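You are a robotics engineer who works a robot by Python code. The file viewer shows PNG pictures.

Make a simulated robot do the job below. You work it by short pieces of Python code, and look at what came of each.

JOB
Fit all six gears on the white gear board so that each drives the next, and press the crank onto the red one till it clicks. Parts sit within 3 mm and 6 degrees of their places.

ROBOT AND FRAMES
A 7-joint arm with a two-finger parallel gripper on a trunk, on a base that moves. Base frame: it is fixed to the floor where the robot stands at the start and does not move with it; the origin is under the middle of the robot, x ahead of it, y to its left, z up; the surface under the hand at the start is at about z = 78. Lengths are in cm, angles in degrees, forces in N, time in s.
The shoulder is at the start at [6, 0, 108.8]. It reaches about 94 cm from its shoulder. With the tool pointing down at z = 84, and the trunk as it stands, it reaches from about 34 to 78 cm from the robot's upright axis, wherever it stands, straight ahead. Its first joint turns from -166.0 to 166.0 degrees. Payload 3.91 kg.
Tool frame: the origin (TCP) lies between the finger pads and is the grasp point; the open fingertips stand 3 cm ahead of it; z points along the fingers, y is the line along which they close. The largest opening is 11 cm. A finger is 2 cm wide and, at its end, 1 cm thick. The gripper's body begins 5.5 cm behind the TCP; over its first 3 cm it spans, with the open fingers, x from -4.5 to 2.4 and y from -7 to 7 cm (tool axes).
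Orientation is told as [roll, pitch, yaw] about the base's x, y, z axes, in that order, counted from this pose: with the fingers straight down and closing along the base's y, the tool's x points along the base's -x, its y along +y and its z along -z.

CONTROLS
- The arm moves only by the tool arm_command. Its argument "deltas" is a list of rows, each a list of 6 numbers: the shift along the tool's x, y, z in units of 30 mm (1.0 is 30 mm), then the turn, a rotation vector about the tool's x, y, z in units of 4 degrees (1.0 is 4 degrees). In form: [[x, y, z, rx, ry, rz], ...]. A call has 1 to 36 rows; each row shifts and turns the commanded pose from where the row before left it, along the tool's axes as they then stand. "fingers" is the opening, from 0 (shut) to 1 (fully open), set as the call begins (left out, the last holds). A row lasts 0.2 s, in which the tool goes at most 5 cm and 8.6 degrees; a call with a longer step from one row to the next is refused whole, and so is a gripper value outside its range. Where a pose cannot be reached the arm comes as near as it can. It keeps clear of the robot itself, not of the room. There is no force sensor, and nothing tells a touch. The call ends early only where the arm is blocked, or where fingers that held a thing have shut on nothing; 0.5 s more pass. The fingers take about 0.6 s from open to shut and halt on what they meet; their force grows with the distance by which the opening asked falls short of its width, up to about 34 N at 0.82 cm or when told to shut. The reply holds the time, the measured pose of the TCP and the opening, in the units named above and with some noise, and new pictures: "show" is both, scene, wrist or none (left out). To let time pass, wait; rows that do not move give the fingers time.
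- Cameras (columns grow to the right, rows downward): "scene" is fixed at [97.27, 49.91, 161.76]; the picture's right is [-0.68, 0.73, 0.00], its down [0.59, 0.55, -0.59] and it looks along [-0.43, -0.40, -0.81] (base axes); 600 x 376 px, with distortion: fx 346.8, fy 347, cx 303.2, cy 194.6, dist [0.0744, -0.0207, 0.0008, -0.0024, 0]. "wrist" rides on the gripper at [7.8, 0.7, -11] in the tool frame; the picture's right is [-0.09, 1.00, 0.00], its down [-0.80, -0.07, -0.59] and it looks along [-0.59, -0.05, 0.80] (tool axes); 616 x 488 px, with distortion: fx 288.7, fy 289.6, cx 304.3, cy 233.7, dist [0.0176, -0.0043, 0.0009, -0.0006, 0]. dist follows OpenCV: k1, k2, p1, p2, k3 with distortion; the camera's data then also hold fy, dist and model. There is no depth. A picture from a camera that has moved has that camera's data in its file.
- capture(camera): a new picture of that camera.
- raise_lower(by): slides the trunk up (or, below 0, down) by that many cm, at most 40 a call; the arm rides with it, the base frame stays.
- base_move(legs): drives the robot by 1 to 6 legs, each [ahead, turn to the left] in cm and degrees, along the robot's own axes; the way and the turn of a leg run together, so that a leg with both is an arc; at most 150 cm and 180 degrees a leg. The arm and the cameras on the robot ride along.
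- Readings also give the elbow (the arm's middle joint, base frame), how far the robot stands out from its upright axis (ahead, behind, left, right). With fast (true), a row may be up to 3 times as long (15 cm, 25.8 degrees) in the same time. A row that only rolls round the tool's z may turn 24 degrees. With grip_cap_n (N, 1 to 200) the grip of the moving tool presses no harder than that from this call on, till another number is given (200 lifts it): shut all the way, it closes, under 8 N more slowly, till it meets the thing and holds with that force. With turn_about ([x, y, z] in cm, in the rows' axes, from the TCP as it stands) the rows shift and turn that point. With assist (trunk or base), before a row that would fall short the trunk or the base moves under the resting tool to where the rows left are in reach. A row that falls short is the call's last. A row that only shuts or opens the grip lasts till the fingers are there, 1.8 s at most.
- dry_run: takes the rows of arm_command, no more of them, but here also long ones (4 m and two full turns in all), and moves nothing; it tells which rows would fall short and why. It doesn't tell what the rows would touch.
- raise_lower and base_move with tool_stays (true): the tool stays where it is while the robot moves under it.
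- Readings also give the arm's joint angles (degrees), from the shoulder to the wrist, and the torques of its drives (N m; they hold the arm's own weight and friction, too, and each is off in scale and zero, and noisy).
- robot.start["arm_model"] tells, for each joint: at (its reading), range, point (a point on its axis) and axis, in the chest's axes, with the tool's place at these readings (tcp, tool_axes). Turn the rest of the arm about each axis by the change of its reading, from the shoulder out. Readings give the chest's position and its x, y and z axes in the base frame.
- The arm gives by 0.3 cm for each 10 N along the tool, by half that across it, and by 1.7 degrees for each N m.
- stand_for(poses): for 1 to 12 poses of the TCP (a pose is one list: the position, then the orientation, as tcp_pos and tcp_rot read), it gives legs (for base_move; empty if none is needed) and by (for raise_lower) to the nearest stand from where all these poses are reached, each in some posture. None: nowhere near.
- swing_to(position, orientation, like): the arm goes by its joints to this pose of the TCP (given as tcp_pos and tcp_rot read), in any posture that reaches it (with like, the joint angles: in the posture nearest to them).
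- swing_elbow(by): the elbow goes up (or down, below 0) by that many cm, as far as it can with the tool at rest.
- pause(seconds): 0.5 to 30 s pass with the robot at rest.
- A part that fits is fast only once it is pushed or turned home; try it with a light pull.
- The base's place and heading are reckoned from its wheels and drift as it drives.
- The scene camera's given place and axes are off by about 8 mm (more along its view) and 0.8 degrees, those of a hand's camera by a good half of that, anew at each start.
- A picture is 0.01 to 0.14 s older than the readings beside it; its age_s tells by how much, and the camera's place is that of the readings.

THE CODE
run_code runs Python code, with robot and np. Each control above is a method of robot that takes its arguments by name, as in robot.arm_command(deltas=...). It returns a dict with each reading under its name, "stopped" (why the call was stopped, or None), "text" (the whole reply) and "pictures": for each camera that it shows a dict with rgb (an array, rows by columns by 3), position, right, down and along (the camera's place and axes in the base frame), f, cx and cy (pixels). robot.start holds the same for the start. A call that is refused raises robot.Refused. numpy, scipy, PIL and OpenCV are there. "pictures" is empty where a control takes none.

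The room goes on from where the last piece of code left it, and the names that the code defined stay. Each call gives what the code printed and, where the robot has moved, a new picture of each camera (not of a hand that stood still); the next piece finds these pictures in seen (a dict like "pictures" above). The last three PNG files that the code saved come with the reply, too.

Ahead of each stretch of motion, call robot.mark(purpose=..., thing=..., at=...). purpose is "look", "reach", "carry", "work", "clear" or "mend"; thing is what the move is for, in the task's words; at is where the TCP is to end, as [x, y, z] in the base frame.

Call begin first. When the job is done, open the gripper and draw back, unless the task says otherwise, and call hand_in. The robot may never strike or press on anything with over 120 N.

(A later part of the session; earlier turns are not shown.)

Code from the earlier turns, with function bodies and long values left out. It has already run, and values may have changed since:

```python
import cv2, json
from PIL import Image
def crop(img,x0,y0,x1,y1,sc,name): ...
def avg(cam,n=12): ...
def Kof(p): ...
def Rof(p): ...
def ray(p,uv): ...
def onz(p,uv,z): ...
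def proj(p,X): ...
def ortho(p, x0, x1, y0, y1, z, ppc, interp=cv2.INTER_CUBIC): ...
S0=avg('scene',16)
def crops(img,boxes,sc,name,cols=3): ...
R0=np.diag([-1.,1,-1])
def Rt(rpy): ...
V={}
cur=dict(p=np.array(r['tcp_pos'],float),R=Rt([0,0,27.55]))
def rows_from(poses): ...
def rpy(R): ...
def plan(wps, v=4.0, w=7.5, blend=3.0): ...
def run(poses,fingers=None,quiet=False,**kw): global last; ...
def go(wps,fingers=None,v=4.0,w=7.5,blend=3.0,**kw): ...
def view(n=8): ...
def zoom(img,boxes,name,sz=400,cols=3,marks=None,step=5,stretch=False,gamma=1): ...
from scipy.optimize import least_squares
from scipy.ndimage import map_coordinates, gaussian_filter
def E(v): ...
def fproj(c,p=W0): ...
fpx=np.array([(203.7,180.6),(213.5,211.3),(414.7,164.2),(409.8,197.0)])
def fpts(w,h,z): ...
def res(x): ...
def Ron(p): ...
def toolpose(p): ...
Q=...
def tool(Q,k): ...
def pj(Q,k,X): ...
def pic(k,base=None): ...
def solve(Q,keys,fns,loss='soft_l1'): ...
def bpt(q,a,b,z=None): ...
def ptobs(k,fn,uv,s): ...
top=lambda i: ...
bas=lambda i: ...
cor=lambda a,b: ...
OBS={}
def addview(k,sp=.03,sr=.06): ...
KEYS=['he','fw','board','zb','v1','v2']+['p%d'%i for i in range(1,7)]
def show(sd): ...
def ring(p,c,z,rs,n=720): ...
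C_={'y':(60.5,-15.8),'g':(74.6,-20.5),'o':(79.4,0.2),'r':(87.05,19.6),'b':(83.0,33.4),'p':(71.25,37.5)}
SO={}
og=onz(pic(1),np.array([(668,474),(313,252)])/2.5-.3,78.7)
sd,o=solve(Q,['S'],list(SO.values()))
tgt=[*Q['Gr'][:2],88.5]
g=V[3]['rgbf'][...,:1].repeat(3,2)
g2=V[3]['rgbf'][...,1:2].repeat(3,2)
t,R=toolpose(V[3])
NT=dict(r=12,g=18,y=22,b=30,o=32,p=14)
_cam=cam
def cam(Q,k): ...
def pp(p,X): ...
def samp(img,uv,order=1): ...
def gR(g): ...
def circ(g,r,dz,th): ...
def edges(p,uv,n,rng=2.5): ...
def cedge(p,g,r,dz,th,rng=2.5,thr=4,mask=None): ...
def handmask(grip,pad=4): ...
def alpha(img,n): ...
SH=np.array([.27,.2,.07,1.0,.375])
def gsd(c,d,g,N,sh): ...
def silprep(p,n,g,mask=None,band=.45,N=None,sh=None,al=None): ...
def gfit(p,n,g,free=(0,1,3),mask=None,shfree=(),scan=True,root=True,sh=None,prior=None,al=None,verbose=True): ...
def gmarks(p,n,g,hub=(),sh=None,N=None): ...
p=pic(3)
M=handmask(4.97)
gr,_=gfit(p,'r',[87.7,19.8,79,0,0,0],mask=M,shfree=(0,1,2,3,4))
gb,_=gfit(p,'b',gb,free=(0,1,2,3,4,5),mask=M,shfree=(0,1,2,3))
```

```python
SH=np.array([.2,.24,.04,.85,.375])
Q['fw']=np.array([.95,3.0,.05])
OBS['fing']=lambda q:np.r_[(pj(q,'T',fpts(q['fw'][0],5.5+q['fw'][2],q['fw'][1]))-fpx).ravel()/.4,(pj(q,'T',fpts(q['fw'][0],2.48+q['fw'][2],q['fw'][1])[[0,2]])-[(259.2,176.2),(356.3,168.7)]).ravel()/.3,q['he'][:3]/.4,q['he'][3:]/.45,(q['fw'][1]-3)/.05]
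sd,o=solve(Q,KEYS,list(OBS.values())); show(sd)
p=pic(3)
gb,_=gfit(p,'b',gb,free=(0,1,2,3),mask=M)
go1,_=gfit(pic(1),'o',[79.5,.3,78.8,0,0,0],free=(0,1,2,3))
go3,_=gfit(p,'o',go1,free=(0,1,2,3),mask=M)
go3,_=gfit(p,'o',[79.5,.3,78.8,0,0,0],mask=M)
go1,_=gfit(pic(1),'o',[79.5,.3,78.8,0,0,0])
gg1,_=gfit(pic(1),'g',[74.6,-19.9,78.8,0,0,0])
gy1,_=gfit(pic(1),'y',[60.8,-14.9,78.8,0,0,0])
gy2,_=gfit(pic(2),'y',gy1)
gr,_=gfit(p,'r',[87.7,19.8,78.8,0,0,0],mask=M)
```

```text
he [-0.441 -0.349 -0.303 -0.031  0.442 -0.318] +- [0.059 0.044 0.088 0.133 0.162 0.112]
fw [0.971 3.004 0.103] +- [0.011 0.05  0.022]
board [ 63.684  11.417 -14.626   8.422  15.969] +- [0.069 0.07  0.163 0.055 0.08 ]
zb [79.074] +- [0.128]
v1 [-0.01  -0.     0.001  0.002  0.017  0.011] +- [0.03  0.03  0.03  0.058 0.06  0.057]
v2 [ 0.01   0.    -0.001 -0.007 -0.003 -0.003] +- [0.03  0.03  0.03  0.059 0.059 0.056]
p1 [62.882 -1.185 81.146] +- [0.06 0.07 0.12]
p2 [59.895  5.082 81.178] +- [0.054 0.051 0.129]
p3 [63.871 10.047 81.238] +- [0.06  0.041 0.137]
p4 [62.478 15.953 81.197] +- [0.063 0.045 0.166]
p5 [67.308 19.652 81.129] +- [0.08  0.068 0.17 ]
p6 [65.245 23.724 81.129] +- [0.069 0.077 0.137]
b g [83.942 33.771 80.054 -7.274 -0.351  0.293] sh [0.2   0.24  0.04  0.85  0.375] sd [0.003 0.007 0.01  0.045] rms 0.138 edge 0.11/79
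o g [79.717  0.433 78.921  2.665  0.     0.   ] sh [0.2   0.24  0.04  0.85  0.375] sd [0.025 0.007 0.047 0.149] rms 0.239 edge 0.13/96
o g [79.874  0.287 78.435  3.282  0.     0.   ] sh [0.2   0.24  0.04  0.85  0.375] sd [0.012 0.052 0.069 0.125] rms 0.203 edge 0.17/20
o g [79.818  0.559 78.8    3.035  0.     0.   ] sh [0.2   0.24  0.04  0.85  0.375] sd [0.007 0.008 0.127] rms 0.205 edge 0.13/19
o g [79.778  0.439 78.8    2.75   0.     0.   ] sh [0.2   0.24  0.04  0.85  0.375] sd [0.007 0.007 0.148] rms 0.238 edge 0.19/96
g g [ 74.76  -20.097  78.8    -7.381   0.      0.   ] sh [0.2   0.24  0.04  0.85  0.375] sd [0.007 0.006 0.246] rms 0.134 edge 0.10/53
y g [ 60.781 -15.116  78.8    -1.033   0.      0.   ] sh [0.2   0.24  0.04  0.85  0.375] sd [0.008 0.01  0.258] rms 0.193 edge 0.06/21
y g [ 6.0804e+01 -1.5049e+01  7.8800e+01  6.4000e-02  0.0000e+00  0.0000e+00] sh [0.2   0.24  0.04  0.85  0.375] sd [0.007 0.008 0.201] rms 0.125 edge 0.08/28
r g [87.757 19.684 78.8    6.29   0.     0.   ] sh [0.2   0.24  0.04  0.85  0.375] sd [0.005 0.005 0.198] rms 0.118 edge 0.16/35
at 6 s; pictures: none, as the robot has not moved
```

```python
def gobs(k,n,key,gfun,g0,se=.35,st=.6):
    p=pic(k); Mk=handmask(V[k].get('grip',11)); N=NT[n]
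    g,_=gfit(p,n,g0,mask=Mk,scan=False,verbose=False)
    th=(g[3]+(np.arange(N)+.5)*360/N); th,m,nn=cedge(p,g,.15*N-.375,0,th,2,5,Mk)
    ta=np.arange(N)*360/N; uv=pp(p,circ(g,.15*N,-.4,g[3]+ta)); ok=(uv[:,0]>3)&(uv[:,0]<612)&(uv[:,1]>3); ok&=map_coordinates(Mk.astype(float),[uv[:,1],uv[:,0]],order=0)>.5
    ta,uv=ta[ok],uv[ok]; tg=pp(p,circ(g,.15*N,-.4,g[3]+ta+.5))-uv; tg/=np.linalg.norm(tg,axis=1,keepdims=True)
    def f(q):
        a=gfun(q); return np.r_[((pj(q,k,circ(a,.15*N-q['ded'][0],0,th))-m)*nn).sum(1)/se,((pj(q,k,circ(a,.15*N,-.4,a[3]+ta))-uv)*tg).sum(1)/st]
    OBS['gear',k,key]=f; return g
Q['ded']=np.array([.375]); Q['zg']=np.array([78.9,80.]); Q['bl']=np.array([.04])
tab=lambda n:(lambda q:np.r_[q['G'+n][:2],q['zg'][int(n=='b')],q['G'+n][2],0,0])
for n,g in dict(o=go1,g=gg1,y=gy2,b=gb,r=gr).items(): Q['G'+n]=g[[0,1,3]]
addview(3)
for k,ns in {1:'ogy',2:'ygb',3:'obr'}.items():
    for n in ns: gobs(k,n,n,tab(n),tab(n)(Q))
SUM=[46,42,40,40,30]
OBS['dist']=lambda q:np.array([np.linalg.norm((q['p%d'%i]-q['p%d'%(i+1)])[:2])-.15*SUM[i-1]-q['bl'][0] for i in range(1,6)])/.01
OBS['p5']=lambda q:np.array([q['p%d'%i][2]-q['p6'][2] for i in range(1,6)])/.01
KEYS+=['v3','ded','zg','bl','Go','Gg','Gy','Gb','Gr']
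sd,o=solve(Q,KEYS,list(OBS.values())); show(sd)
def chk(): print({k:round(float(np.sqrt(np.mean(f(Q)**2))),1) for k,f in OBS.items()})
chk()
```

```text
he [-0.479 -0.304 -0.271  0.076  0.506 -0.193] +- [0.045 0.027 0.088 0.088 0.097 0.081]
fw [0.967 3.004 0.092] +- [0.011 0.05  0.023]
board [ 63.686  11.346 -14.804   8.4    15.91 ] +- [0.063 0.054 0.135 0.05  0.07 ]
zb [79.069] +- [0.12]
v1 [-0.02   0.011 -0.007  0.006  0.055  0.025] +- [0.031 0.03  0.029 0.056 0.064 0.051]
v2 [ 0.029 -0.034 -0.058 -0.031 -0.019 -0.077] +- [0.029 0.034 0.043 0.052 0.056 0.049]
p1 [62.857 -1.199 81.149] +- [0.055 0.053 0.112]
p2 [59.891  5.076 81.152] +- [0.051 0.041 0.112]
p3 [63.881 10.008 81.153] +- [0.051 0.033 0.112]
p4 [62.504 15.893 81.152] +- [0.05  0.04  0.112]
p5 [67.313 19.552 81.151] +- [0.06  0.044 0.112]
p6 [65.257 23.602 81.151] +- [0.055 0.058 0.112]
v3 [-0.006  0.017  0.123  0.012 -0.006  0.017] +- [0.028 0.031 0.059 0.054 0.058 0.054]
ded [0.356] +- [0.006]
zg [78.684 79.979] +- [0.11 0.12]
bl [0.043] +- [0.024]
Go [79.805  0.393  2.781] +- [0.052 0.047 0.176]
Gg [ 74.753 -20.198  -7.447] +- [0.069 0.074 0.318]
Gy [ 60.74  -15.197  -0.602] +- [0.063 0.066 0.279]
Gb [84.003 33.902 -7.49 ] +- [0.056 0.042 0.127]
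Gr [87.846 19.704  6.193] +- [0.053 0.037 0.429]
{'fing': 0.5, ('t2', 1): 0.6, ('t2', 2): 0.4, ('t2', 3): 0.6, ('t2', 4): 0.3, ('t2', 6): 0.4, ('b2', 1): 0.3, ('b2', 2): 0.2, ('b2', 3): 0.4, ('b2', 4): 0.3, ('b2', 5): 0.1, ('b2', 6): 0.6, ('t1', 1): 0.2, ('t1', 2): 0.5, ('t1', 3): 0.2, ('b1', 3): 0.4, ('b1', 4): 0.5, ('b1', 6): 0.1, ('c1', (1, -1)): 0.3, ('c1', (1, 1)): 0.2, ('c1', (-1, 1)): 0.3, ('c2', (-1, -1)): 0.2, ('c2', (1, -1)): 0.1, ('c2', (-1, 1)): 0.1, ('v', 1): 0.5, ('v', 2): 1.1, 'p5': 0.1, ('v', 3): 1.7, ('gear', 1, 'o'): 0.3, ('gear', 1, 'g'): 0.3, ('gear', 1, 'y'): 0.3, ('gear', 2, 'y'): 0.4, ('gear', 2, 'g'): 0.8, ('gear', 2, 'b'): 1.1, ('gear', 3, 'o'): 0.2, ('gear', 3, 'b'): 0.4, ('gear', 3, 'r'): 1.0, 'dist': 0.1}
at 6 s; pictures: none, as the robot has not moved
```

```python
def fl(a): return [round(float(x),2) for x in a]
t,R=tool(Q,3); gr,_=gfit(pic(3),'r',[87.8,19.7,78.8,6,0,0],mask=M)
d=gr[:2]-(t+R@[0,0,2.4])[:2]; print(d,t)
tgt=[*(cur['p'][:2]+d),82.25]
robot.mark(purpose='reach',thing='red gear',at=fl(tgt))
go([tgt+[10]],v=2.5)
def grip(f,n=1,**kw): return run([(cur['p'],cur['R'])]*n,fingers=f,**kw)
grip(0)
p=view()
def inhand(k,n,g0=None,free=(0,1,2,3),**kw):
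    p=pic('U',V[k]); g,_=gfit(p,n,[0,0,-3.4,0,0,0] if g0 is None else g0,free=free,mask=handmask(V[k]['grip']+.1,3),scan=g0 is None,**kw); return g
hr=inhand(4,'r'); print(toolpose(p)[0],rpy(toolpose(p)[1]))
zoom(p['rgbf'],[(308,190,55)],'a.png',sz=900,cols=1,step=10,marks=gmarks(pic('U',p),'r',hr,[(1,0),(1,1.6),(.4,2.8)]));
```

```text
r g [87.794 19.697 78.8    6.201  0.     0.   ] sh [0.2   0.24  0.04  0.85  0.375] sd [0.005 0.005 0.2  ] rms 0.122 edge 0.17/35
[ 0.13862984 -0.24087035] [87.66884255 19.9403032  88.44955891]
t 7.5 cmd [87.9  19.58 82.25] [ 0.  0. 10.] err [-0.05 -0.21  0.17] rot [0.1, 0.2, 9.8] grip 4.97 tq [-0.31, -27.68, -0.81, -5.6, 0.12, -0.21, -0.02]
t 8.1 cmd [87.9  19.58 82.25] [ 0.  0. 10.] err [-0.04 -0.18  0.15] rot [0.1, 0.2, 9.9] grip 1.88 tq [0.44, -27.6, -0.89, -5.71, 0.13, -0.13, -0.07]
view 4
r g [-3.690e-01 -1.000e-03 -2.844e+00 -3.739e+00  0.000e+00  0.000e+00] sh [0.2   0.24  0.04  0.85  0.375] sd [0.024 0.007 0.059 0.229] rms 0.196 edge 0.12/11
[87.85494301 19.57460793 82.25709521] [ 0.07819405  0.30919748 10.03519492]
at 8 s; pictures: scene, wrist, a.png
```

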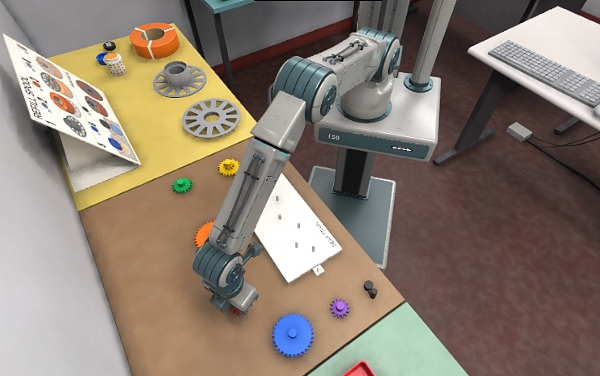

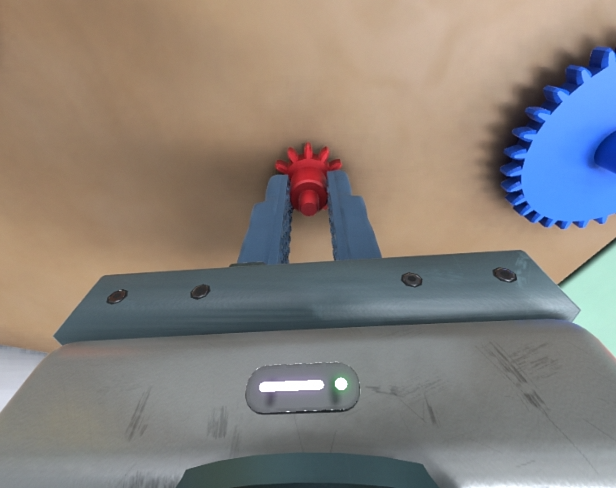

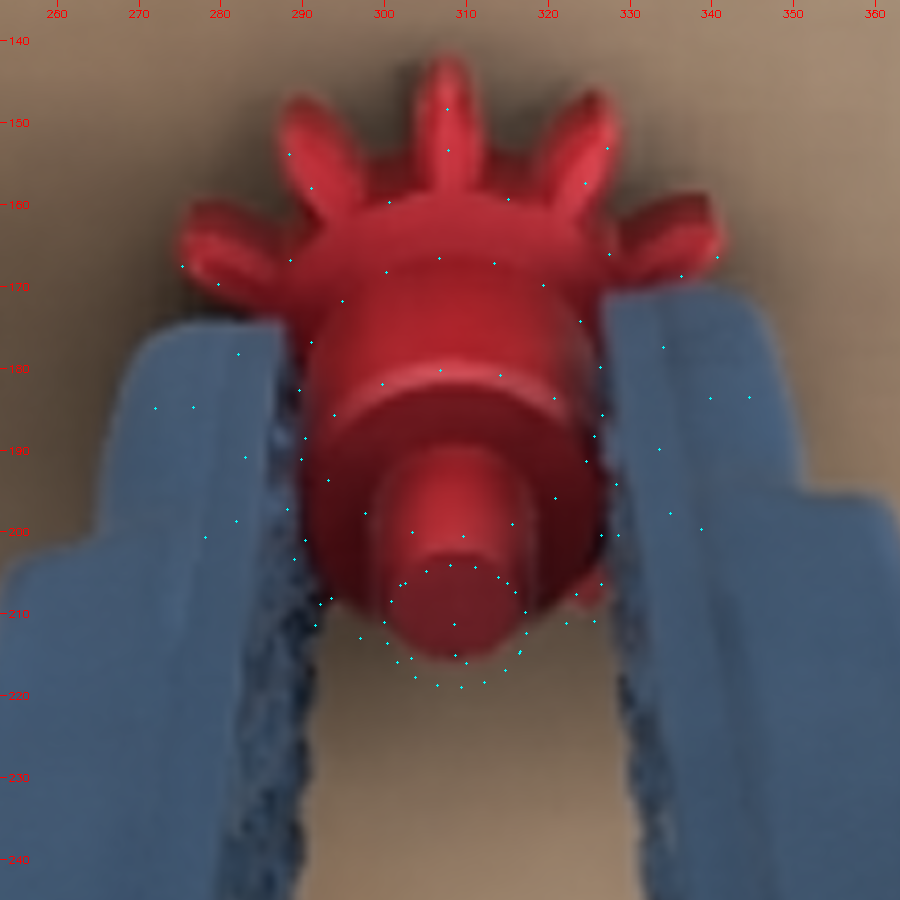

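```python
for k in (1,2,3): 
    OBS['v',k]=(lambda k:lambda q:q['v%d'%k]/np.array([.06]*3+[.1]*3))(k)
def addview(k,sp=.06,sr=.1):
    Q['v%d'%k]=np.zeros(6); OBS['v',k]=lambda q:q['v%d'%k]/np.array([sp]*3+[sr]*3)
    if 'v%d'%k not in KEYS: KEYS.append('v%d'%k)
addview(4)
gobs(4,'b','b',tab('b'),gfit(pic(4),'b',tab('b')(Q),mask=handmask(2))[0])
Q['s4']=np.zeros(2); KEYS.append('s4')
sl=lambda n,key,yaw:(lambda q:tab(n)(q)+np.r_[-np.sin(np.radians(yaw))*q[key][0],np.cos(np.radians(yaw))*q[key][0],0,q[key][1],0,0])
gobs(4,'r','r',sl('r','s4',10),tab('r')(Q)+[0,-.1,0,0,0,0])
sd,o=solve(Q,KEYS,list(OBS.values())); show({k:sd[k] for k in('he','fw','zb','zg','ded','v2','v3','v4','Gr','s4','p6')})
t,R=tool(Q,4); zr=Q['zg'][0]-t[2]; print('tool',t,zr)
hr=inhand(4,'r',[0,0,zr,-3.7,0,0],free=(0,1,3))
tgt=[Q['p6'][0]+1.2,Q['p6'][1]+.2,87.5]
robot.mark(purpose='carry',thing='red gear',at=fl([*Q['p6'][:2],83.4]))
go([[*cur['p'][:2],87.5,10],tgt+[10]])
p=view()
hr=inhand(5,'r',hr,free=(0,1,3)); print(toolpose(p)[0],rpy(toolpose(p)[1]))
addview(5)
def pegmarks(k,ii=range(1,7)):
    return np.concatenate([pj(Q,k,np.r_[circ(np.r_[Q['p%d'%i],0,0,0],.3,0,np.arange(0,360,30.)),circ(np.r_[Q['p%d'%i][:2],Q['zb'],0,0,0],.4,0,np.arange(0,360,30.))]) for i in ii])
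zoom(p['rgbf'],[(290,160,70)],'a.png',sz=1000,cols=1,step=10,marks=np.r_[gmarks(pic('U',p),'r',hr,[(1,0),(1,1.6),(.4,2.8)]),pegmarks(5)]);
```

```text
b g [83.997 33.786 79.979 -7.939  0.     0.   ] sh [0.2   0.24  0.04  0.85  0.375] sd [0.004 0.004 0.059] rms 0.154 edge 0.31/43
he [-0.457 -0.314 -0.286  0.057  0.465 -0.231] +- [0.045 0.032 0.089 0.097 0.101 0.094]
fw [0.969 3.004 0.098] +- [0.011 0.05  0.023]
zb [79.131] +- [0.137]
zg [78.722 80.029] +- [0.121 0.112]
ded [0.363] +- [0.007]
v2 [ 0.029 -0.066 -0.087 -0.018 -0.032 -0.121] +- [0.043 0.054 0.05  0.074 0.085 0.071]
v3 [-0.039 -0.009  0.108  0.007  0.016 -0.062] +- [0.043 0.043 0.054 0.079 0.091 0.084]
v4 [ 0.036  0.04   0.051 -0.003 -0.028  0.26 ] +- [0.044 0.046 0.055 0.089 0.094 0.108]
Gr [87.786 19.676  6.15 ] +- [0.067 0.047 0.433]
s4 [-0.118 -0.322] +- [0.035 0.731]
p6 [65.23  23.547 81.203] +- [0.065 0.076 0.128]
tool [87.89127163 19.61507665 82.30772917] -3.585784374317214
r g [-0.083 -0.032 -3.586 -4.07   0.     0.   ] sh [0.2   0.24  0.04  0.85  0.375] sd [0.005 0.007 0.239] rms 0.258 edge 0.11/14
t 10.2 cmd [66.43 23.75 87.5 ] [ 0.  0. 10.] err [ 0.03 -0.04  0.05] rot [0.1, 0.2, 9.8] grip 1.85 tq [0.74, -18.54, -1.04, -4.16, 0.19, 0.04, -0.04]
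view 5
r g [-1.8000e-02 -3.0000e-03 -3.5860e+00 -1.4874e+01  0.0000e+00  0.0000e+00] sh [0.2   0.24  0.04  0.85  0.375] sd [0.008 0.008 0.248] rms 0.286 edge 1.46/10
[66.32744191 23.85603226 87.4029937 ] [ 0.06381849  0.19299578 10.03698226]
at 10 s; pictures: scene, wrist, a.png
```

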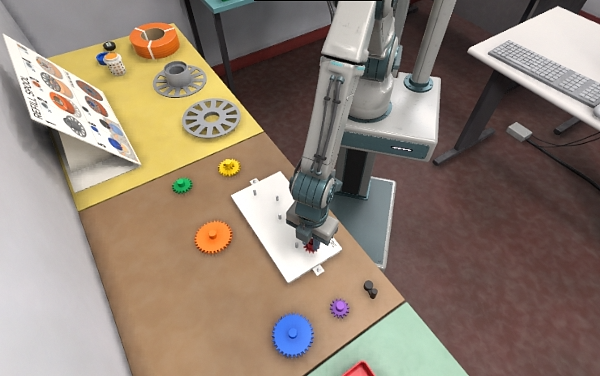

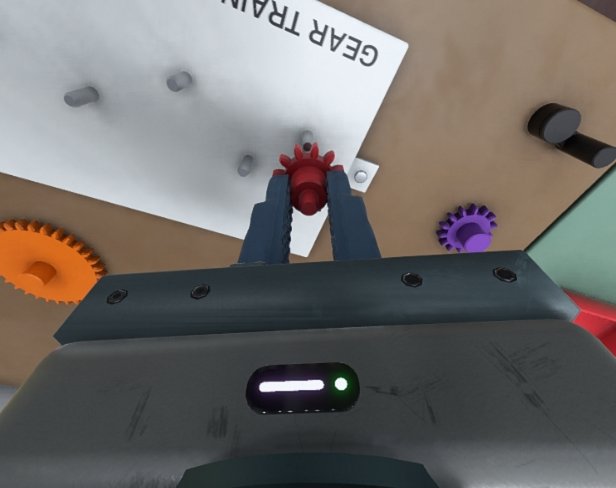

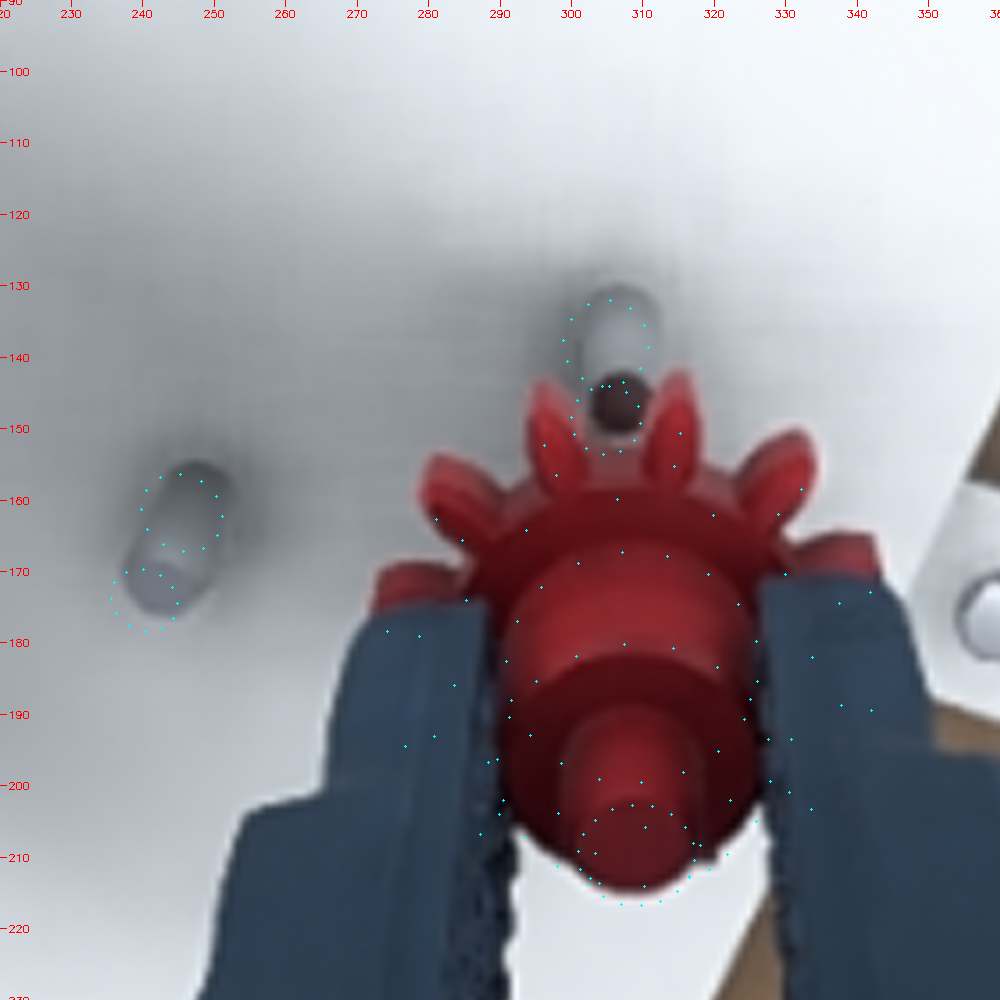

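```python
def colmask(p,pad=3):
    a=np.max([alpha(p['rgbf'],n) for n in NT],0)>.35
    a=cv2.morphologyEx(a.astype(np.uint8),cv2.MORPH_OPEN,np.ones((2,2),np.uint8))
    return ~(cv2.dilate(a,np.ones((2*pad+1,)*2,np.uint8))>0)
Q['pr']=np.array([.39,.28,.15])
def feats(k,pegs):
    c,_=cam(Q,k); F={}
    th=np.radians(Q['board'][2]); d=c[:2]-Q['board'][:2]; la=(d@[np.cos(th),np.sin(th)])/Q['board'][3]; lb=(d@[-np.sin(th),np.cos(th)])/Q['board'][4]
    s1=np.linspace(-.95,.95,24); s2=np.r_[np.linspace(-.93,-.35,6),np.linspace(.35,.93,6)]
    for sg in(-1,1):
        if la*sg<1: F['a',sg]=(lambda sg:lambda q,e=0:bpt(q,sg,s1+e*.01))(sg)
        if lb*sg<1: F['b',sg]=(lambda sg:lambda q,e=0:bpt(q,s2+e*.01,sg))(sg)
    for i in pegs:
        key='p%d'%i; d=Q[key][:2]-c[:2]; a=np.degrees(np.arctan2(d[1],d[0]))
        def f(q,e=0,key=key,a=a):
            g=np.r_[q[key],0,0,0]; h=q['zb'][0]-g[2]; r0,r1,ch=q['pr']
            return np.r_[circ(g,r0,h,a+180+np.arange(-75,76,25.)+e),circ(g,r1,0,a+np.arange(0,360,36.)+e),circ(g,r0,np.array([.25,.5,.75]*2)*h+e*.01,a+np.array([89.]*3+[-89.]*3))]
        F[key]=f
    return F
def inm(Mk,uv): return map_coordinates(Mk.astype(float),[uv[:,1],uv[:,0]],order=0)>.5
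TX=[onz(pic(2),uv,Q['zb'][0])[:2] for uv in[(400,36),(430,36),(462,36),(490,36),(518,35)]]
for j,t_ in enumerate(TX): Q['tx%d'%j]=t_.copy(); KEYS.append('tx%d'%j); OBS['tx',2,j]=ptobs(2,(lambda j:lambda q:np.r_[q['tx%d'%j],q['zb']])(j),pj(Q,2,np.r_[t_,Q['zb']]),.2)
TXP=[ortho(pic(2),t_[0]-.9,t_[0]+.9001,t_[1]-.9,t_[1]+.9001,Q['zb'][0],40).mean(2).astype(np.float32) for t_ in TX]
def bobs(k,pegs,rngs=(4,2.5,1.5)):
    Mk=handmask(V[k].get('grip',11))&colmask(V[k])
    for rng in rngs:
        for kk in [a for a in OBS if isinstance(a,tuple) and a[0]=='E' and a[1]==k]: del OBS[kk]
        p=pic(k)
        for name,f in feats(k,pegs).items():
            X=f(Q); uv=pp(p,X); tg=pp(p,f(Q,1))-uv; n=np.c_[tg[:,1],-tg[:,0]]; n/=np.linalg.norm(n,axis=1,keepdims=True)
            cz=((X-p['position'])@Rof(p)); front=cz[:,2]>.5*np.linalg.norm(cz,axis=1)
            m,st=edges(p,uv,n,rng); ok=(st>(3 if isinstance(name,str) else 10))&inm(Mk,uv)&front
            if ok.sum()>=3: OBS['E',k,name]=(lambda f,m,n,ok,s_:lambda q:((pj(q,k,f(q)[ok])-m)*n).sum(1)/s_)(f,m[ok],n[ok],ok,.45)
        if k!=2:
            for j in range(5):
                t_=Q['tx%d'%j]; uv=pp(p,[[t_[0]+a,t_[1]+b,Q['zb'][0]] for a in(-.8,.8) for b in(-.8,.8)]); OBS.pop(('tx',k,j),None)
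                if inm(Mk,uv).all():
                    I=ortho(p,t_[0]-1.3,t_[0]+1.3001,t_[1]-1.3,t_[1]+1.3001,Q['zb'][0],40).mean(2).astype(np.float32)
                    C=cv2.matchTemplate(I,TXP[j],cv2.TM_CCOEFF_NORMED); a,b=np.unravel_index(C.argmax(),C.shape)
                    if C.max()>.7 and 0<a<32 and 0<b<32:
                        sp=lambda u,v,w:.5*(u-w)/(u-2*v+w)
                        X=np.r_[t_-np.array([a+sp(*C[a-1:a+2,b])-16,b+sp(*C[a,b-1:b+2])-16])/40,Q['zb']]
                        OBS['tx',k,j]=ptobs(k,(lambda j:lambda q:np.r_[q['tx%d'%j],q['zb']])(j),pp(p,X),.2)
        sd,o=vsolve(k)
    print('view',k,Q['v%d'%k].round(3),'n',len(o.fun),'rms',o.fun.std().round(2),[a[2] for a in OBS if isinstance(a,tuple) and a[0] in('E','tx') and a[1]==k])
def vsolve(k): return solve(Q,['v%d'%k],[f for a,f in OBS.items() if isinstance(a,tuple) and a[0] in('E','tx','v','gear') and a[1]==k])
for a in [a for a in OBS if isinstance(a,tuple) and a[0] in('t1','t2','b1','b2','c1','c2')]: del OBS[a]
bobs(1,[1,2,3,4,6],(2,1.5)); bobs(2,range(1,7),(2,1.5))
Q['v5'][:2]=[.12,-.1]; bobs(5,range(1,7))
gobs(5,'o','o',tab('o'),tab('o')(Q))
gp,_=gfit(pic(5),'p',[72.3,37.9,78.8,0,0,0],mask=handmask(2)); Q['Gp']=gp[[0,1,3]]; KEYS+=['Gp','pr']; gobs(5,'p','p',tab('p'),gp)
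import time; t0=time.time()
sd,o=solve(Q,KEYS,list(OBS.values())); show(sd); chk(); print(time.time()-t0)
zoom(V[5]['rgbf'],[(*pj(Q,5,Q['p%d'%i]-[0,0,1]),22) for i in(3,4,5,6)],'a.png',sz=500,cols=2,marks=pegmarks(5));
```

```text
view 1 [-0.045  0.097 -0.118 -0.128  0.026 -0.035] n 274 rms 0.76 [('a', -1), ('b', -1), ('a', 1), ('b', 1), 'p1', 'p2', 'p3', 'p4', 'p6', 0, 1, 2, 3, 4]
view 2 [ 0.032 -0.057 -0.109 -0.038 -0.05  -0.126] n 232 rms 0.96 [0, 1, 2, 3, 4, ('a', -1), ('b', -1), ('a', 1), ('b', 1), 'p1', 'p2', 'p3', 'p4', 'p5', 'p6']
view 5 [ 0.138 -0.114  0.063 -0.309  0.024 -0.246] n 117 rms 1.1 [('a', -1), ('a', 1), ('b', 1), 'p3', 'p4', 'p5', 'p6', 2, 3, 4]
p g [72.093 37.762 78.8    6.101  0.     0.   ] sh [0.2   0.24  0.04  0.85  0.375] sd [0.006 0.007 0.266] rms 0.181 edge 0.13/30
he [-0.468 -0.254 -0.296  0.262  0.517 -0.189] +- [0.043 0.026 0.089 0.072 0.08  0.09 ]
fw [0.969 3.004 0.1  ] +- [0.011 0.05  0.023]
board [ 63.658  11.292 -14.82    8.475  15.983] +- [0.052 0.04  0.095 0.018 0.034]
zb [78.983] +- [0.107]
v1 [-0.038  0.045 -0.049  0.039  0.139  0.029] +- [0.05  0.053 0.049 0.077 0.095 0.061]
v2 [-0.003 -0.019 -0.112 -0.009 -0.017 -0.09 ] +- [0.039 0.039 0.039 0.062 0.074 0.06 ]
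p1 [62.823 -1.22  81.132] +- [0.058 0.048 0.105]
p2 [59.87   5.058 81.133] +- [0.055 0.044 0.105]
p3 [63.849  9.998 81.131] +- [0.052 0.039 0.105]
p4 [62.473 15.892 81.13 ] +- [0.051 0.04  0.105]
p5 [67.297 19.545 81.136] +- [0.053 0.038 0.106]
p6 [65.219 23.596 81.132] +- [0.053 0.044 0.105]
v3 [-0.058  0.005  0.075 -0.     0.009  0.023] +- [0.041 0.04  0.042 0.076 0.089 0.074]
ded [0.358] +- [0.006]
zg [78.721 79.899] +- [0.109 0.104]
bl [0.048] +- [0.014]
Go [79.741  0.362  2.75 ] +- [0.061 0.045 0.147]
Gg [ 74.709 -20.225  -7.439] +- [0.079 0.076 0.322]
Gy [ 60.691 -15.21   -0.629] +- [0.072 0.07  0.283]
Gb [83.936 33.875 -7.56 ] +- [0.066 0.046 0.132]
Gr [87.758 19.666  6.232] +- [0.063 0.041 0.431]
v4 [ 0.022  0.026  0.006 -0.01  -0.039  0.397] +- [0.041 0.042 0.045 0.088 0.096 0.102]
s4 [-0.125 -0.322] +- [0.035 0.733]
v5 [ 0.097 -0.065  0.06  -0.096 -0.017 -0.138] +- [0.039 0.042 0.042 0.081 0.076 0.067]
tx0 [58.356 19.358] +- [0.053 0.047]
tx1 [58.848 21.178] +- [0.054 0.048]
tx2 [59.372 23.107] +- [0.054 0.049]
tx3 [59.833 24.796] +- [0.054 0.051]
tx4 [60.236 26.468] +- [0.055 0.053]
Gp [72.096 37.901  6.229] +- [0.073 0.074 0.469]
pr [ 3.96000e-01  2.86000e-01 -3.82591e+02] +- [0.003 0.004 0.   ]
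{'fing': 0.5, ('v', 1): 0.8, ('v', 2): 0.9, 'p5': 0.2, ('v', 3): 0.7, ('gear', 1, 'o'): 0.3, ('gear', 1, 'g'): 0.3, ('gear', 1, 'y'): 0.4, ('gear', 2, 'y'): 0.4, ('gear', 2, 'g'): 0.8, ('gear', 2, 'b'): 1.2, ('gear', 3, 'o'): 0.3, ('gear', 3, 'b'): 0.5, ('gear', 3, 'r'): 1.0, 'dist': 0.6, ('v', 4): 1.6, ('gear', 4, 'b'): 0.4, ('gear', 4, 'r'): 1.2, ('v', 5): 1.1, ('tx', 2, 0): 0.2, ('tx', 2, 1): 0.2, ('tx', 2, 2): 0.4, ('tx', 2, 3): 0.3, ('tx', 2, 4): 0.5, ('E', 1, ('a', -1)): 0.2, ('E', 1, ('b', -1)): 0.6, ('E', 1, ('a', 1)): 0.3, ('E', 1, ('b', 1)): 0.3, ('E', 1, 'p1'): 1.0, ('E', 1, 'p2'): 0.9, ('E', 1, 'p3'): 0.5, ('E', 1, 'p4'): 0.5, ('E', 1, 'p6'): 0.4, ('tx', 1, 0): 0.6, ('tx', 1, 1): 0.4, ('tx', 1, 2): 0.3, ('tx', 1, 3): 0.2, ('tx', 1, 4): 0.1, ('E', 2, ('a', -1)): 0.2, ('E', 2, ('b', -1)): 0.4, ('E', 2, ('a', 1)): 0.2, ('E', 2, ('b', 1)): 0.3, ('E', 2, 'p1'): 0.5, ('E', 2, 'p2'): 0.5, ('E', 2, 'p3'): 0.8, ('E', 2, 'p4'): 0.6, ('E', 2, 'p5'): 0.2, ('E', 2, 'p6'): 0.8, ('E', 5, ('a', -1)): 0.3, ('E', 5, ('a', 1)): 0.3, ('E', 5, ('b', 1)): 0.4, ('E', 5, 'p3'): 0.5, ('E', 5, 'p4'): 0.7, ('E', 5, 'p5'): 1.1, ('E', 5, 'p6'): 1.0, ('tx', 5, 2): 0.4, ('tx', 5, 3): 0.3, ('tx', 5, 4): 0.4, ('gear', 5, 'o'): 0.3, ('gear', 5, 'p'): 0.9}
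3.745997428894043
at 10 s; pictures: a.png
```

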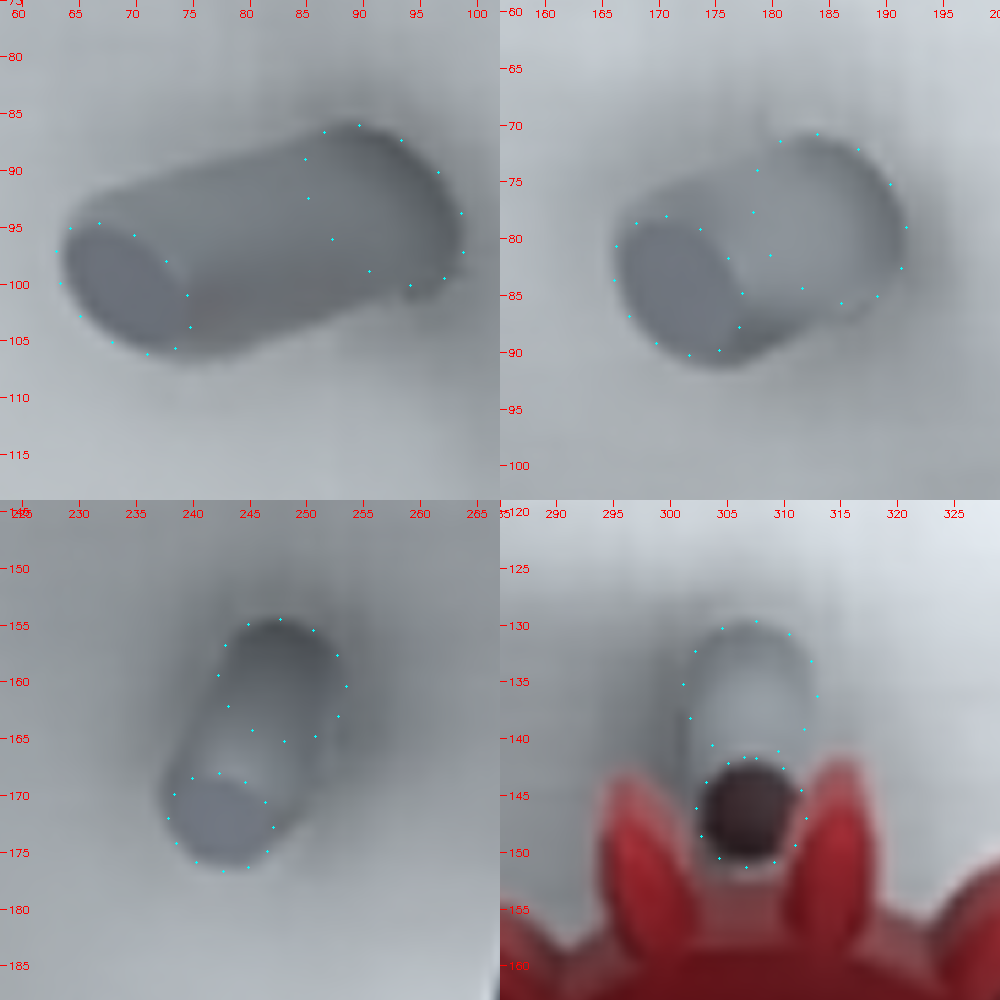

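```python
Q['pr'][2]=.15; OBS['prr']=lambda q:(q['pr'][2]-.15)
hr[:3]=[-.1,0,-3.53]
def held(k,h,dz=-.8):
    t,R=tool(Q,k); RU=R@R0; return t+RU@(h[:3]+gR(h)@[0,0,dz]), rpy(R)[2]+h[3]
b,ph=held(5,hr); d=Q['p6']+[0,0,.3]-b; print(b,d)
go([[*(cur['p']+d),10]],v=1.5)
p=view(); addview(6); Q['v6']=Q['v5'].copy(); bobs(6,range(1,6))
b,ph=held(6,hr); print('bore-peg',(b-Q['p6']).round(3),'tool',tool(Q,6)[0].round(2),rpy(tool(Q,6)[1]).round(2))
zoom(p['rgbf'],[(290,160,70)],'a.png',sz=900,cols=1,step=10,marks=np.r_[gmarks(pic('U',p),'r',hr,[(1,0),(1,1.6),(.4,2.8)]),pegmarks(6)]);
```

```text
[66.31173589 23.76899647 83.13292436] [-1.09224846 -0.1726207  -1.70045453]
t 11.2 cmd [65.34 23.57 85.8 ] [ 0.  0. 10.] err [-0.08  0.03  0.11] rot [0.1, 0.2, 9.9] grip 1.85 tq [0.48, -18.37, -0.58, -3.46, 0.12, -0.18, -0.1]
view 6
view 6 [-0.074 -0.031  0.03  -0.088 -0.015 -0.085] n 93 rms 0.76 [('a', 1), ('b', 1), 'p3', 'p4', 'p5', 0, 1, 2, 3, 4]
bore-peg [-0.105  0.143  0.308] tool [65.22 23.76 85.77] [-0.08  0.15  9.94]
at 11 s; pictures: scene, wrist, a.png
```

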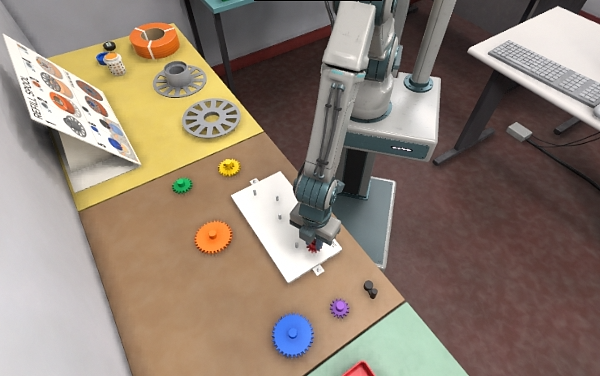

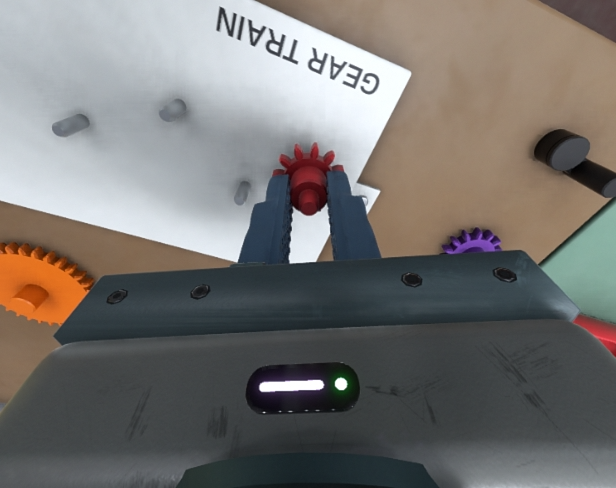

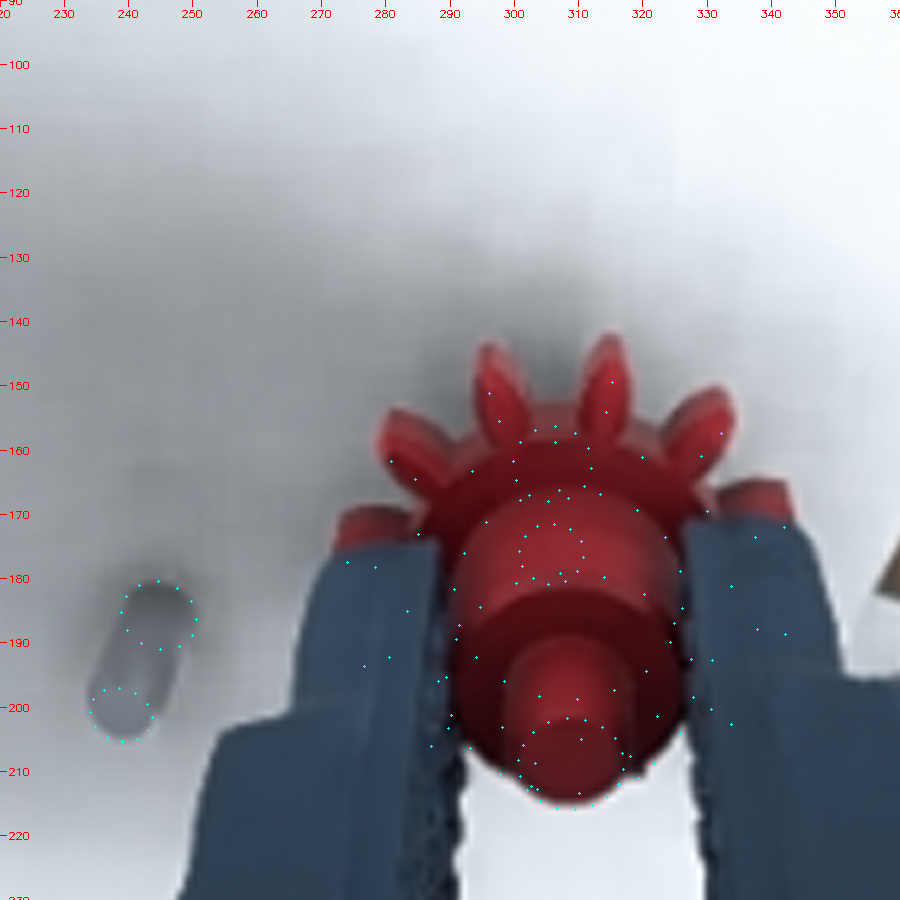

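```python
def steps(L,**kw): return run([(np.array(a[:3],float),Rt([0,0,a[3]])) for a in L],**kw)
xy=cur['p'][:2]-(b-Q['p6'])[:2]; z=cur['p'][2]
steps([[*xy,z-.1,10],[*xy,z-.4,10],[*xy,z-.75,10],[*xy,z-1.1,10]])
def loc(pegs):
    p=view(); k=max(V); addview(k); bobs(k,pegs); t,R=tool(Q,k); print('  true-cmd',(t-cur['p']).round(2),rpy(R).round(2)); return k
k=loc(range(1,6)); b,ph=held(k,hr); print('bore-peg',(b-Q['p6']).round(3))
zoom(V[k]['rgbf'],[(290,160,70)],'a.png',sz=900,cols=1,step=10,marks=np.r_[gmarks(pic('U',V[k]),'r',hr,[(1,0),(1,1.6),(.4,2.8)])]);
```

```text
t 12.4 cmd [65.44 23.43 84.7 ] [ 0.  0. 10.] err [0.01 0.04 0.13] rot [0.2, 0.3, 10.0] grip 1.85 tq [1.31, -18.79, -1.4, -3.8, -0.03, -0.51, -0.1]
view 7
view 7 [-0.165 -0.074  0.075 -0.156 -0.033 -0.115] n 91 rms 0.72 [('a', -1), ('a', 1), ('b', 1), 'p3', 'p4', 'p5', 1, 2, 3, 4]
  true-cmd [-0.03  0.17 -0.02] [ 0.08  0.24 10.01]
bore-peg [ 0.08  -0.007 -0.783]
at 12 s; pictures: scene, wrist, a.png
```

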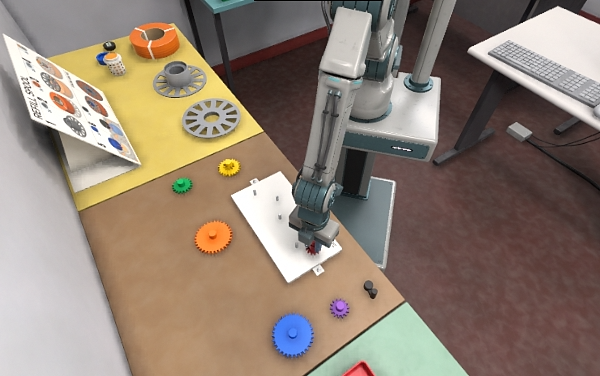

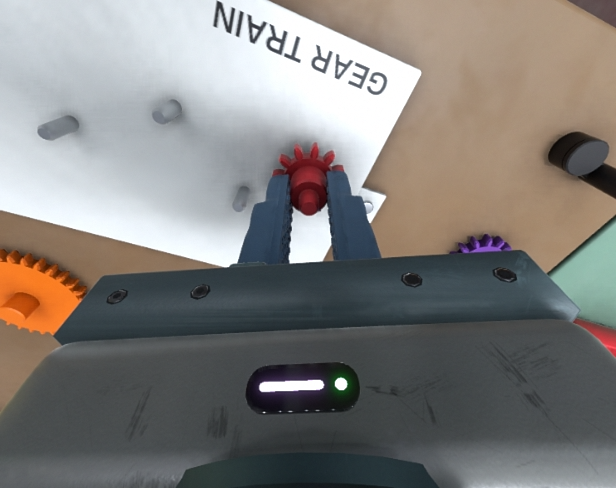

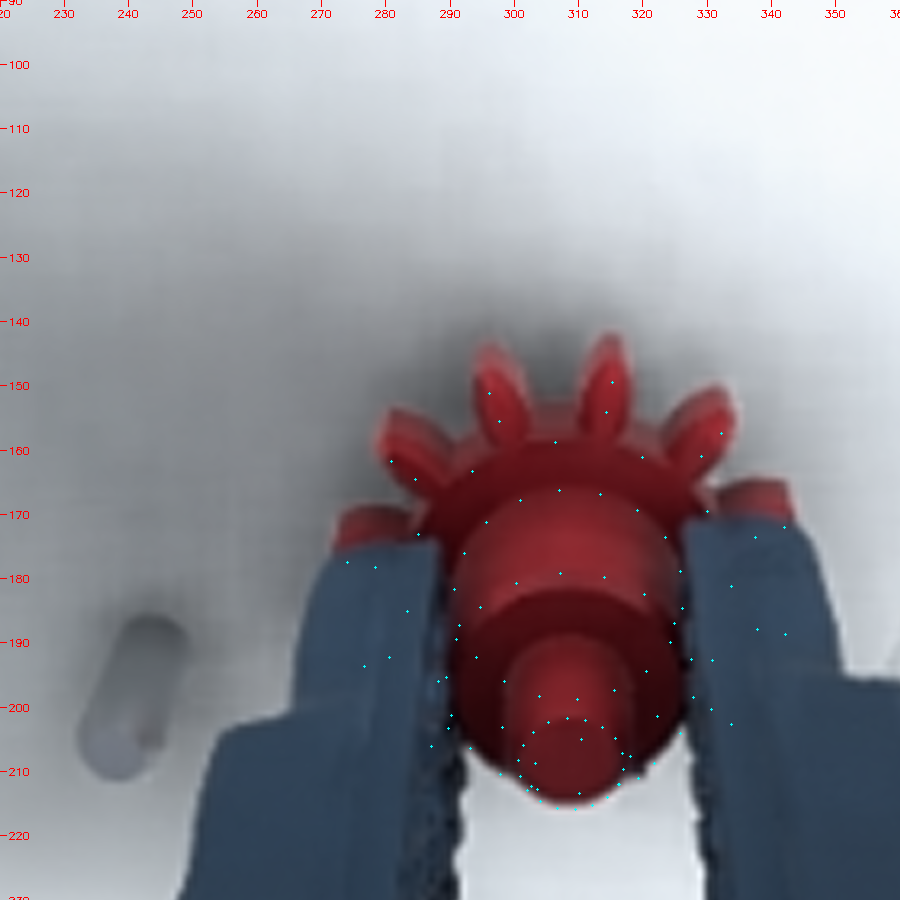

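```python
xy=cur['p'][:2]+[-.04,.03]
steps([[*xy,84.2,10],[*xy,83.7,10],[*xy,83.4,10],[*xy,83.2,10]])
k=loc(range(1,6)); b,ph=held(k,hr); print('bore-peg',(b-Q['p6']).round(3),b[2]-Q['zb'],ph)
zoom(V[k]['rgbf'],[(290,160,70)],'a.png',sz=900,cols=1,step=10,marks=np.r_[gmarks(pic('U',V[k]),'r',hr,[(1,0),(1,1.6),(.4,2.8)])]);
```

```text
t 13.4 cmd [65.4  23.46 83.2 ] [ 0.  0. 10.] err [ 0.09 -0.    0.35] rot [0.1, 0.2, 10.0] grip 1.85 tq [0.84, -14.53, -2.53, -2.07, -0.21, -0.22, -0.05]
view 8
view 8 [ 0.013 -0.019 -0.044 -0.046 -0.056  0.   ] n 89 rms 0.54 [('a', -1), ('a', 1), ('b', 1), 'p3', 'p4', 'p5', 1, 2, 3, 4]
  true-cmd [-0.04  0.14  0.19] [0.04 0.17 9.95]
bore-peg [ 0.035 -0.013 -2.077] [0.07304482] -4.925998210614788
at 13 s; pictures: scene, wrist, a.png
```

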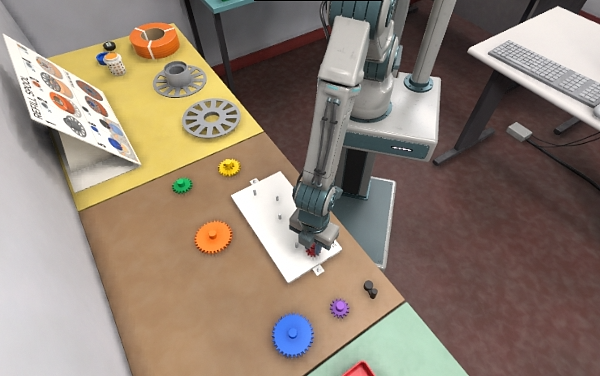

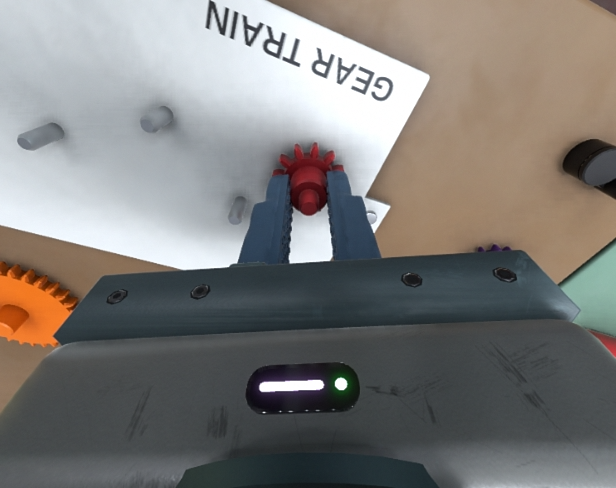

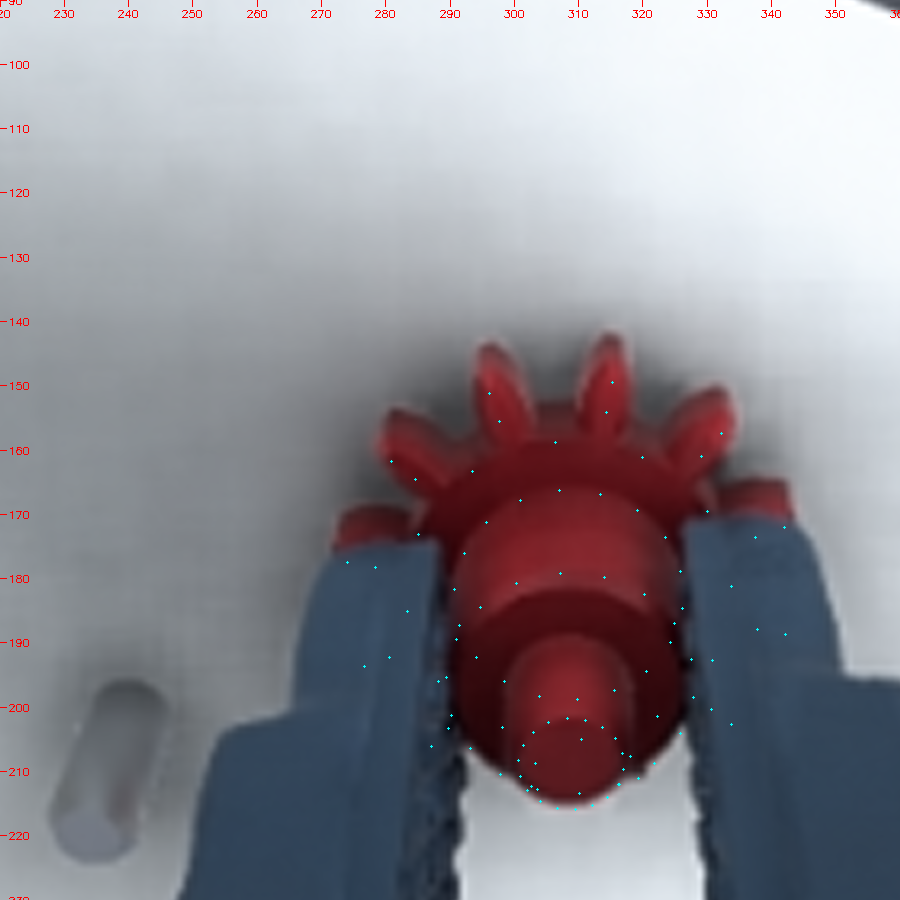

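```python
PH={'r':ph}; PEG=dict(r=6,g=5,y=4,b=3,o=2,p=1)
def mesh(a,pha,b,Na=None,Nb=None):
    Na=Na or NT[a]; Nb=Nb or NT[b]; d=Q['p%d'%PEG[b]]-Q['p%d'%PEG[a]]; th=np.degrees(np.arctan2(d[1],d[0]))
    return th+180-(.5-(th-pha)*Na/360)*360/Nb
def wrap(a,N): P=360/N; return (a+P/2)%P-P/2
print('turn needed',wrap(mesh('r',PH['r'],'g')-Q['Gg'][2],18))
OPEN=.34
robot.mark(purpose='clear',thing='red gear',at=fl([*cur['p'][:2],88]))
grip(OPEN)
tgt=[*Q['Gg'][:2],85.5]
robot.mark(purpose='reach',thing='green gear',at=fl([*tgt[:2],82.1]))
go([[*cur['p'][:2],89.5,10],[*tgt[:2],88.5,-5],tgt+[-5]])
p=view(); k=max(V); addview(k)
def aim(k,n,z=None):
    g0=tab(n)(Q); g,_=gfit(pic(k),n,g0,mask=handmask(V[k]['grip']+.2),scan=False); t,R=tool(Q,k)
    d=g[:2]-(t+R@[0,0,2.4])[:2]; print('aim',d.round(2),'tool-cmd',(t-cur['p']).round(2)); return g,d
g,d=aim(k,'g')
zoom(p['rgbf'],[(308,165,70)],'a.png',sz=900,cols=1,step=10,marks=gmarks(pic(k),'g',g,[(1,0),(1,2.0)]));
```

```text
turn needed -4.029540569048862
t 14.2 cmd [65.4  23.46 83.2 ] [ 0.  0. 10.] err [-0.08  0.07  0.04] rot [0.1, 0.2, 9.9] grip 3.76 tq [-0.82, -20.13, -0.87, -2.97, 0.12, -0.18, 0.01]
t 17.6 cmd [ 74.71 -20.22  85.5 ] [ 0.  0. -5.] err [ 0.01 -0.19  0.14] rot [0.2, 0.0, -4.9] grip 3.76 tq [-0.54, -24.23, -1.04, -4.71, 0.09, -0.18, 0.04]
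view 9
g g [ 74.702 -20.376  78.721  -7.542   0.      0.   ] sh [0.2   0.24  0.04  0.85  0.375] sd [0.004 0.004 0.095] rms 0.106 edge 0.26/51
aim [0.02 0.14] tool-cmd [-0.02 -0.29  0.04]
at 18 s; pictures: scene, wrist, a.png
```

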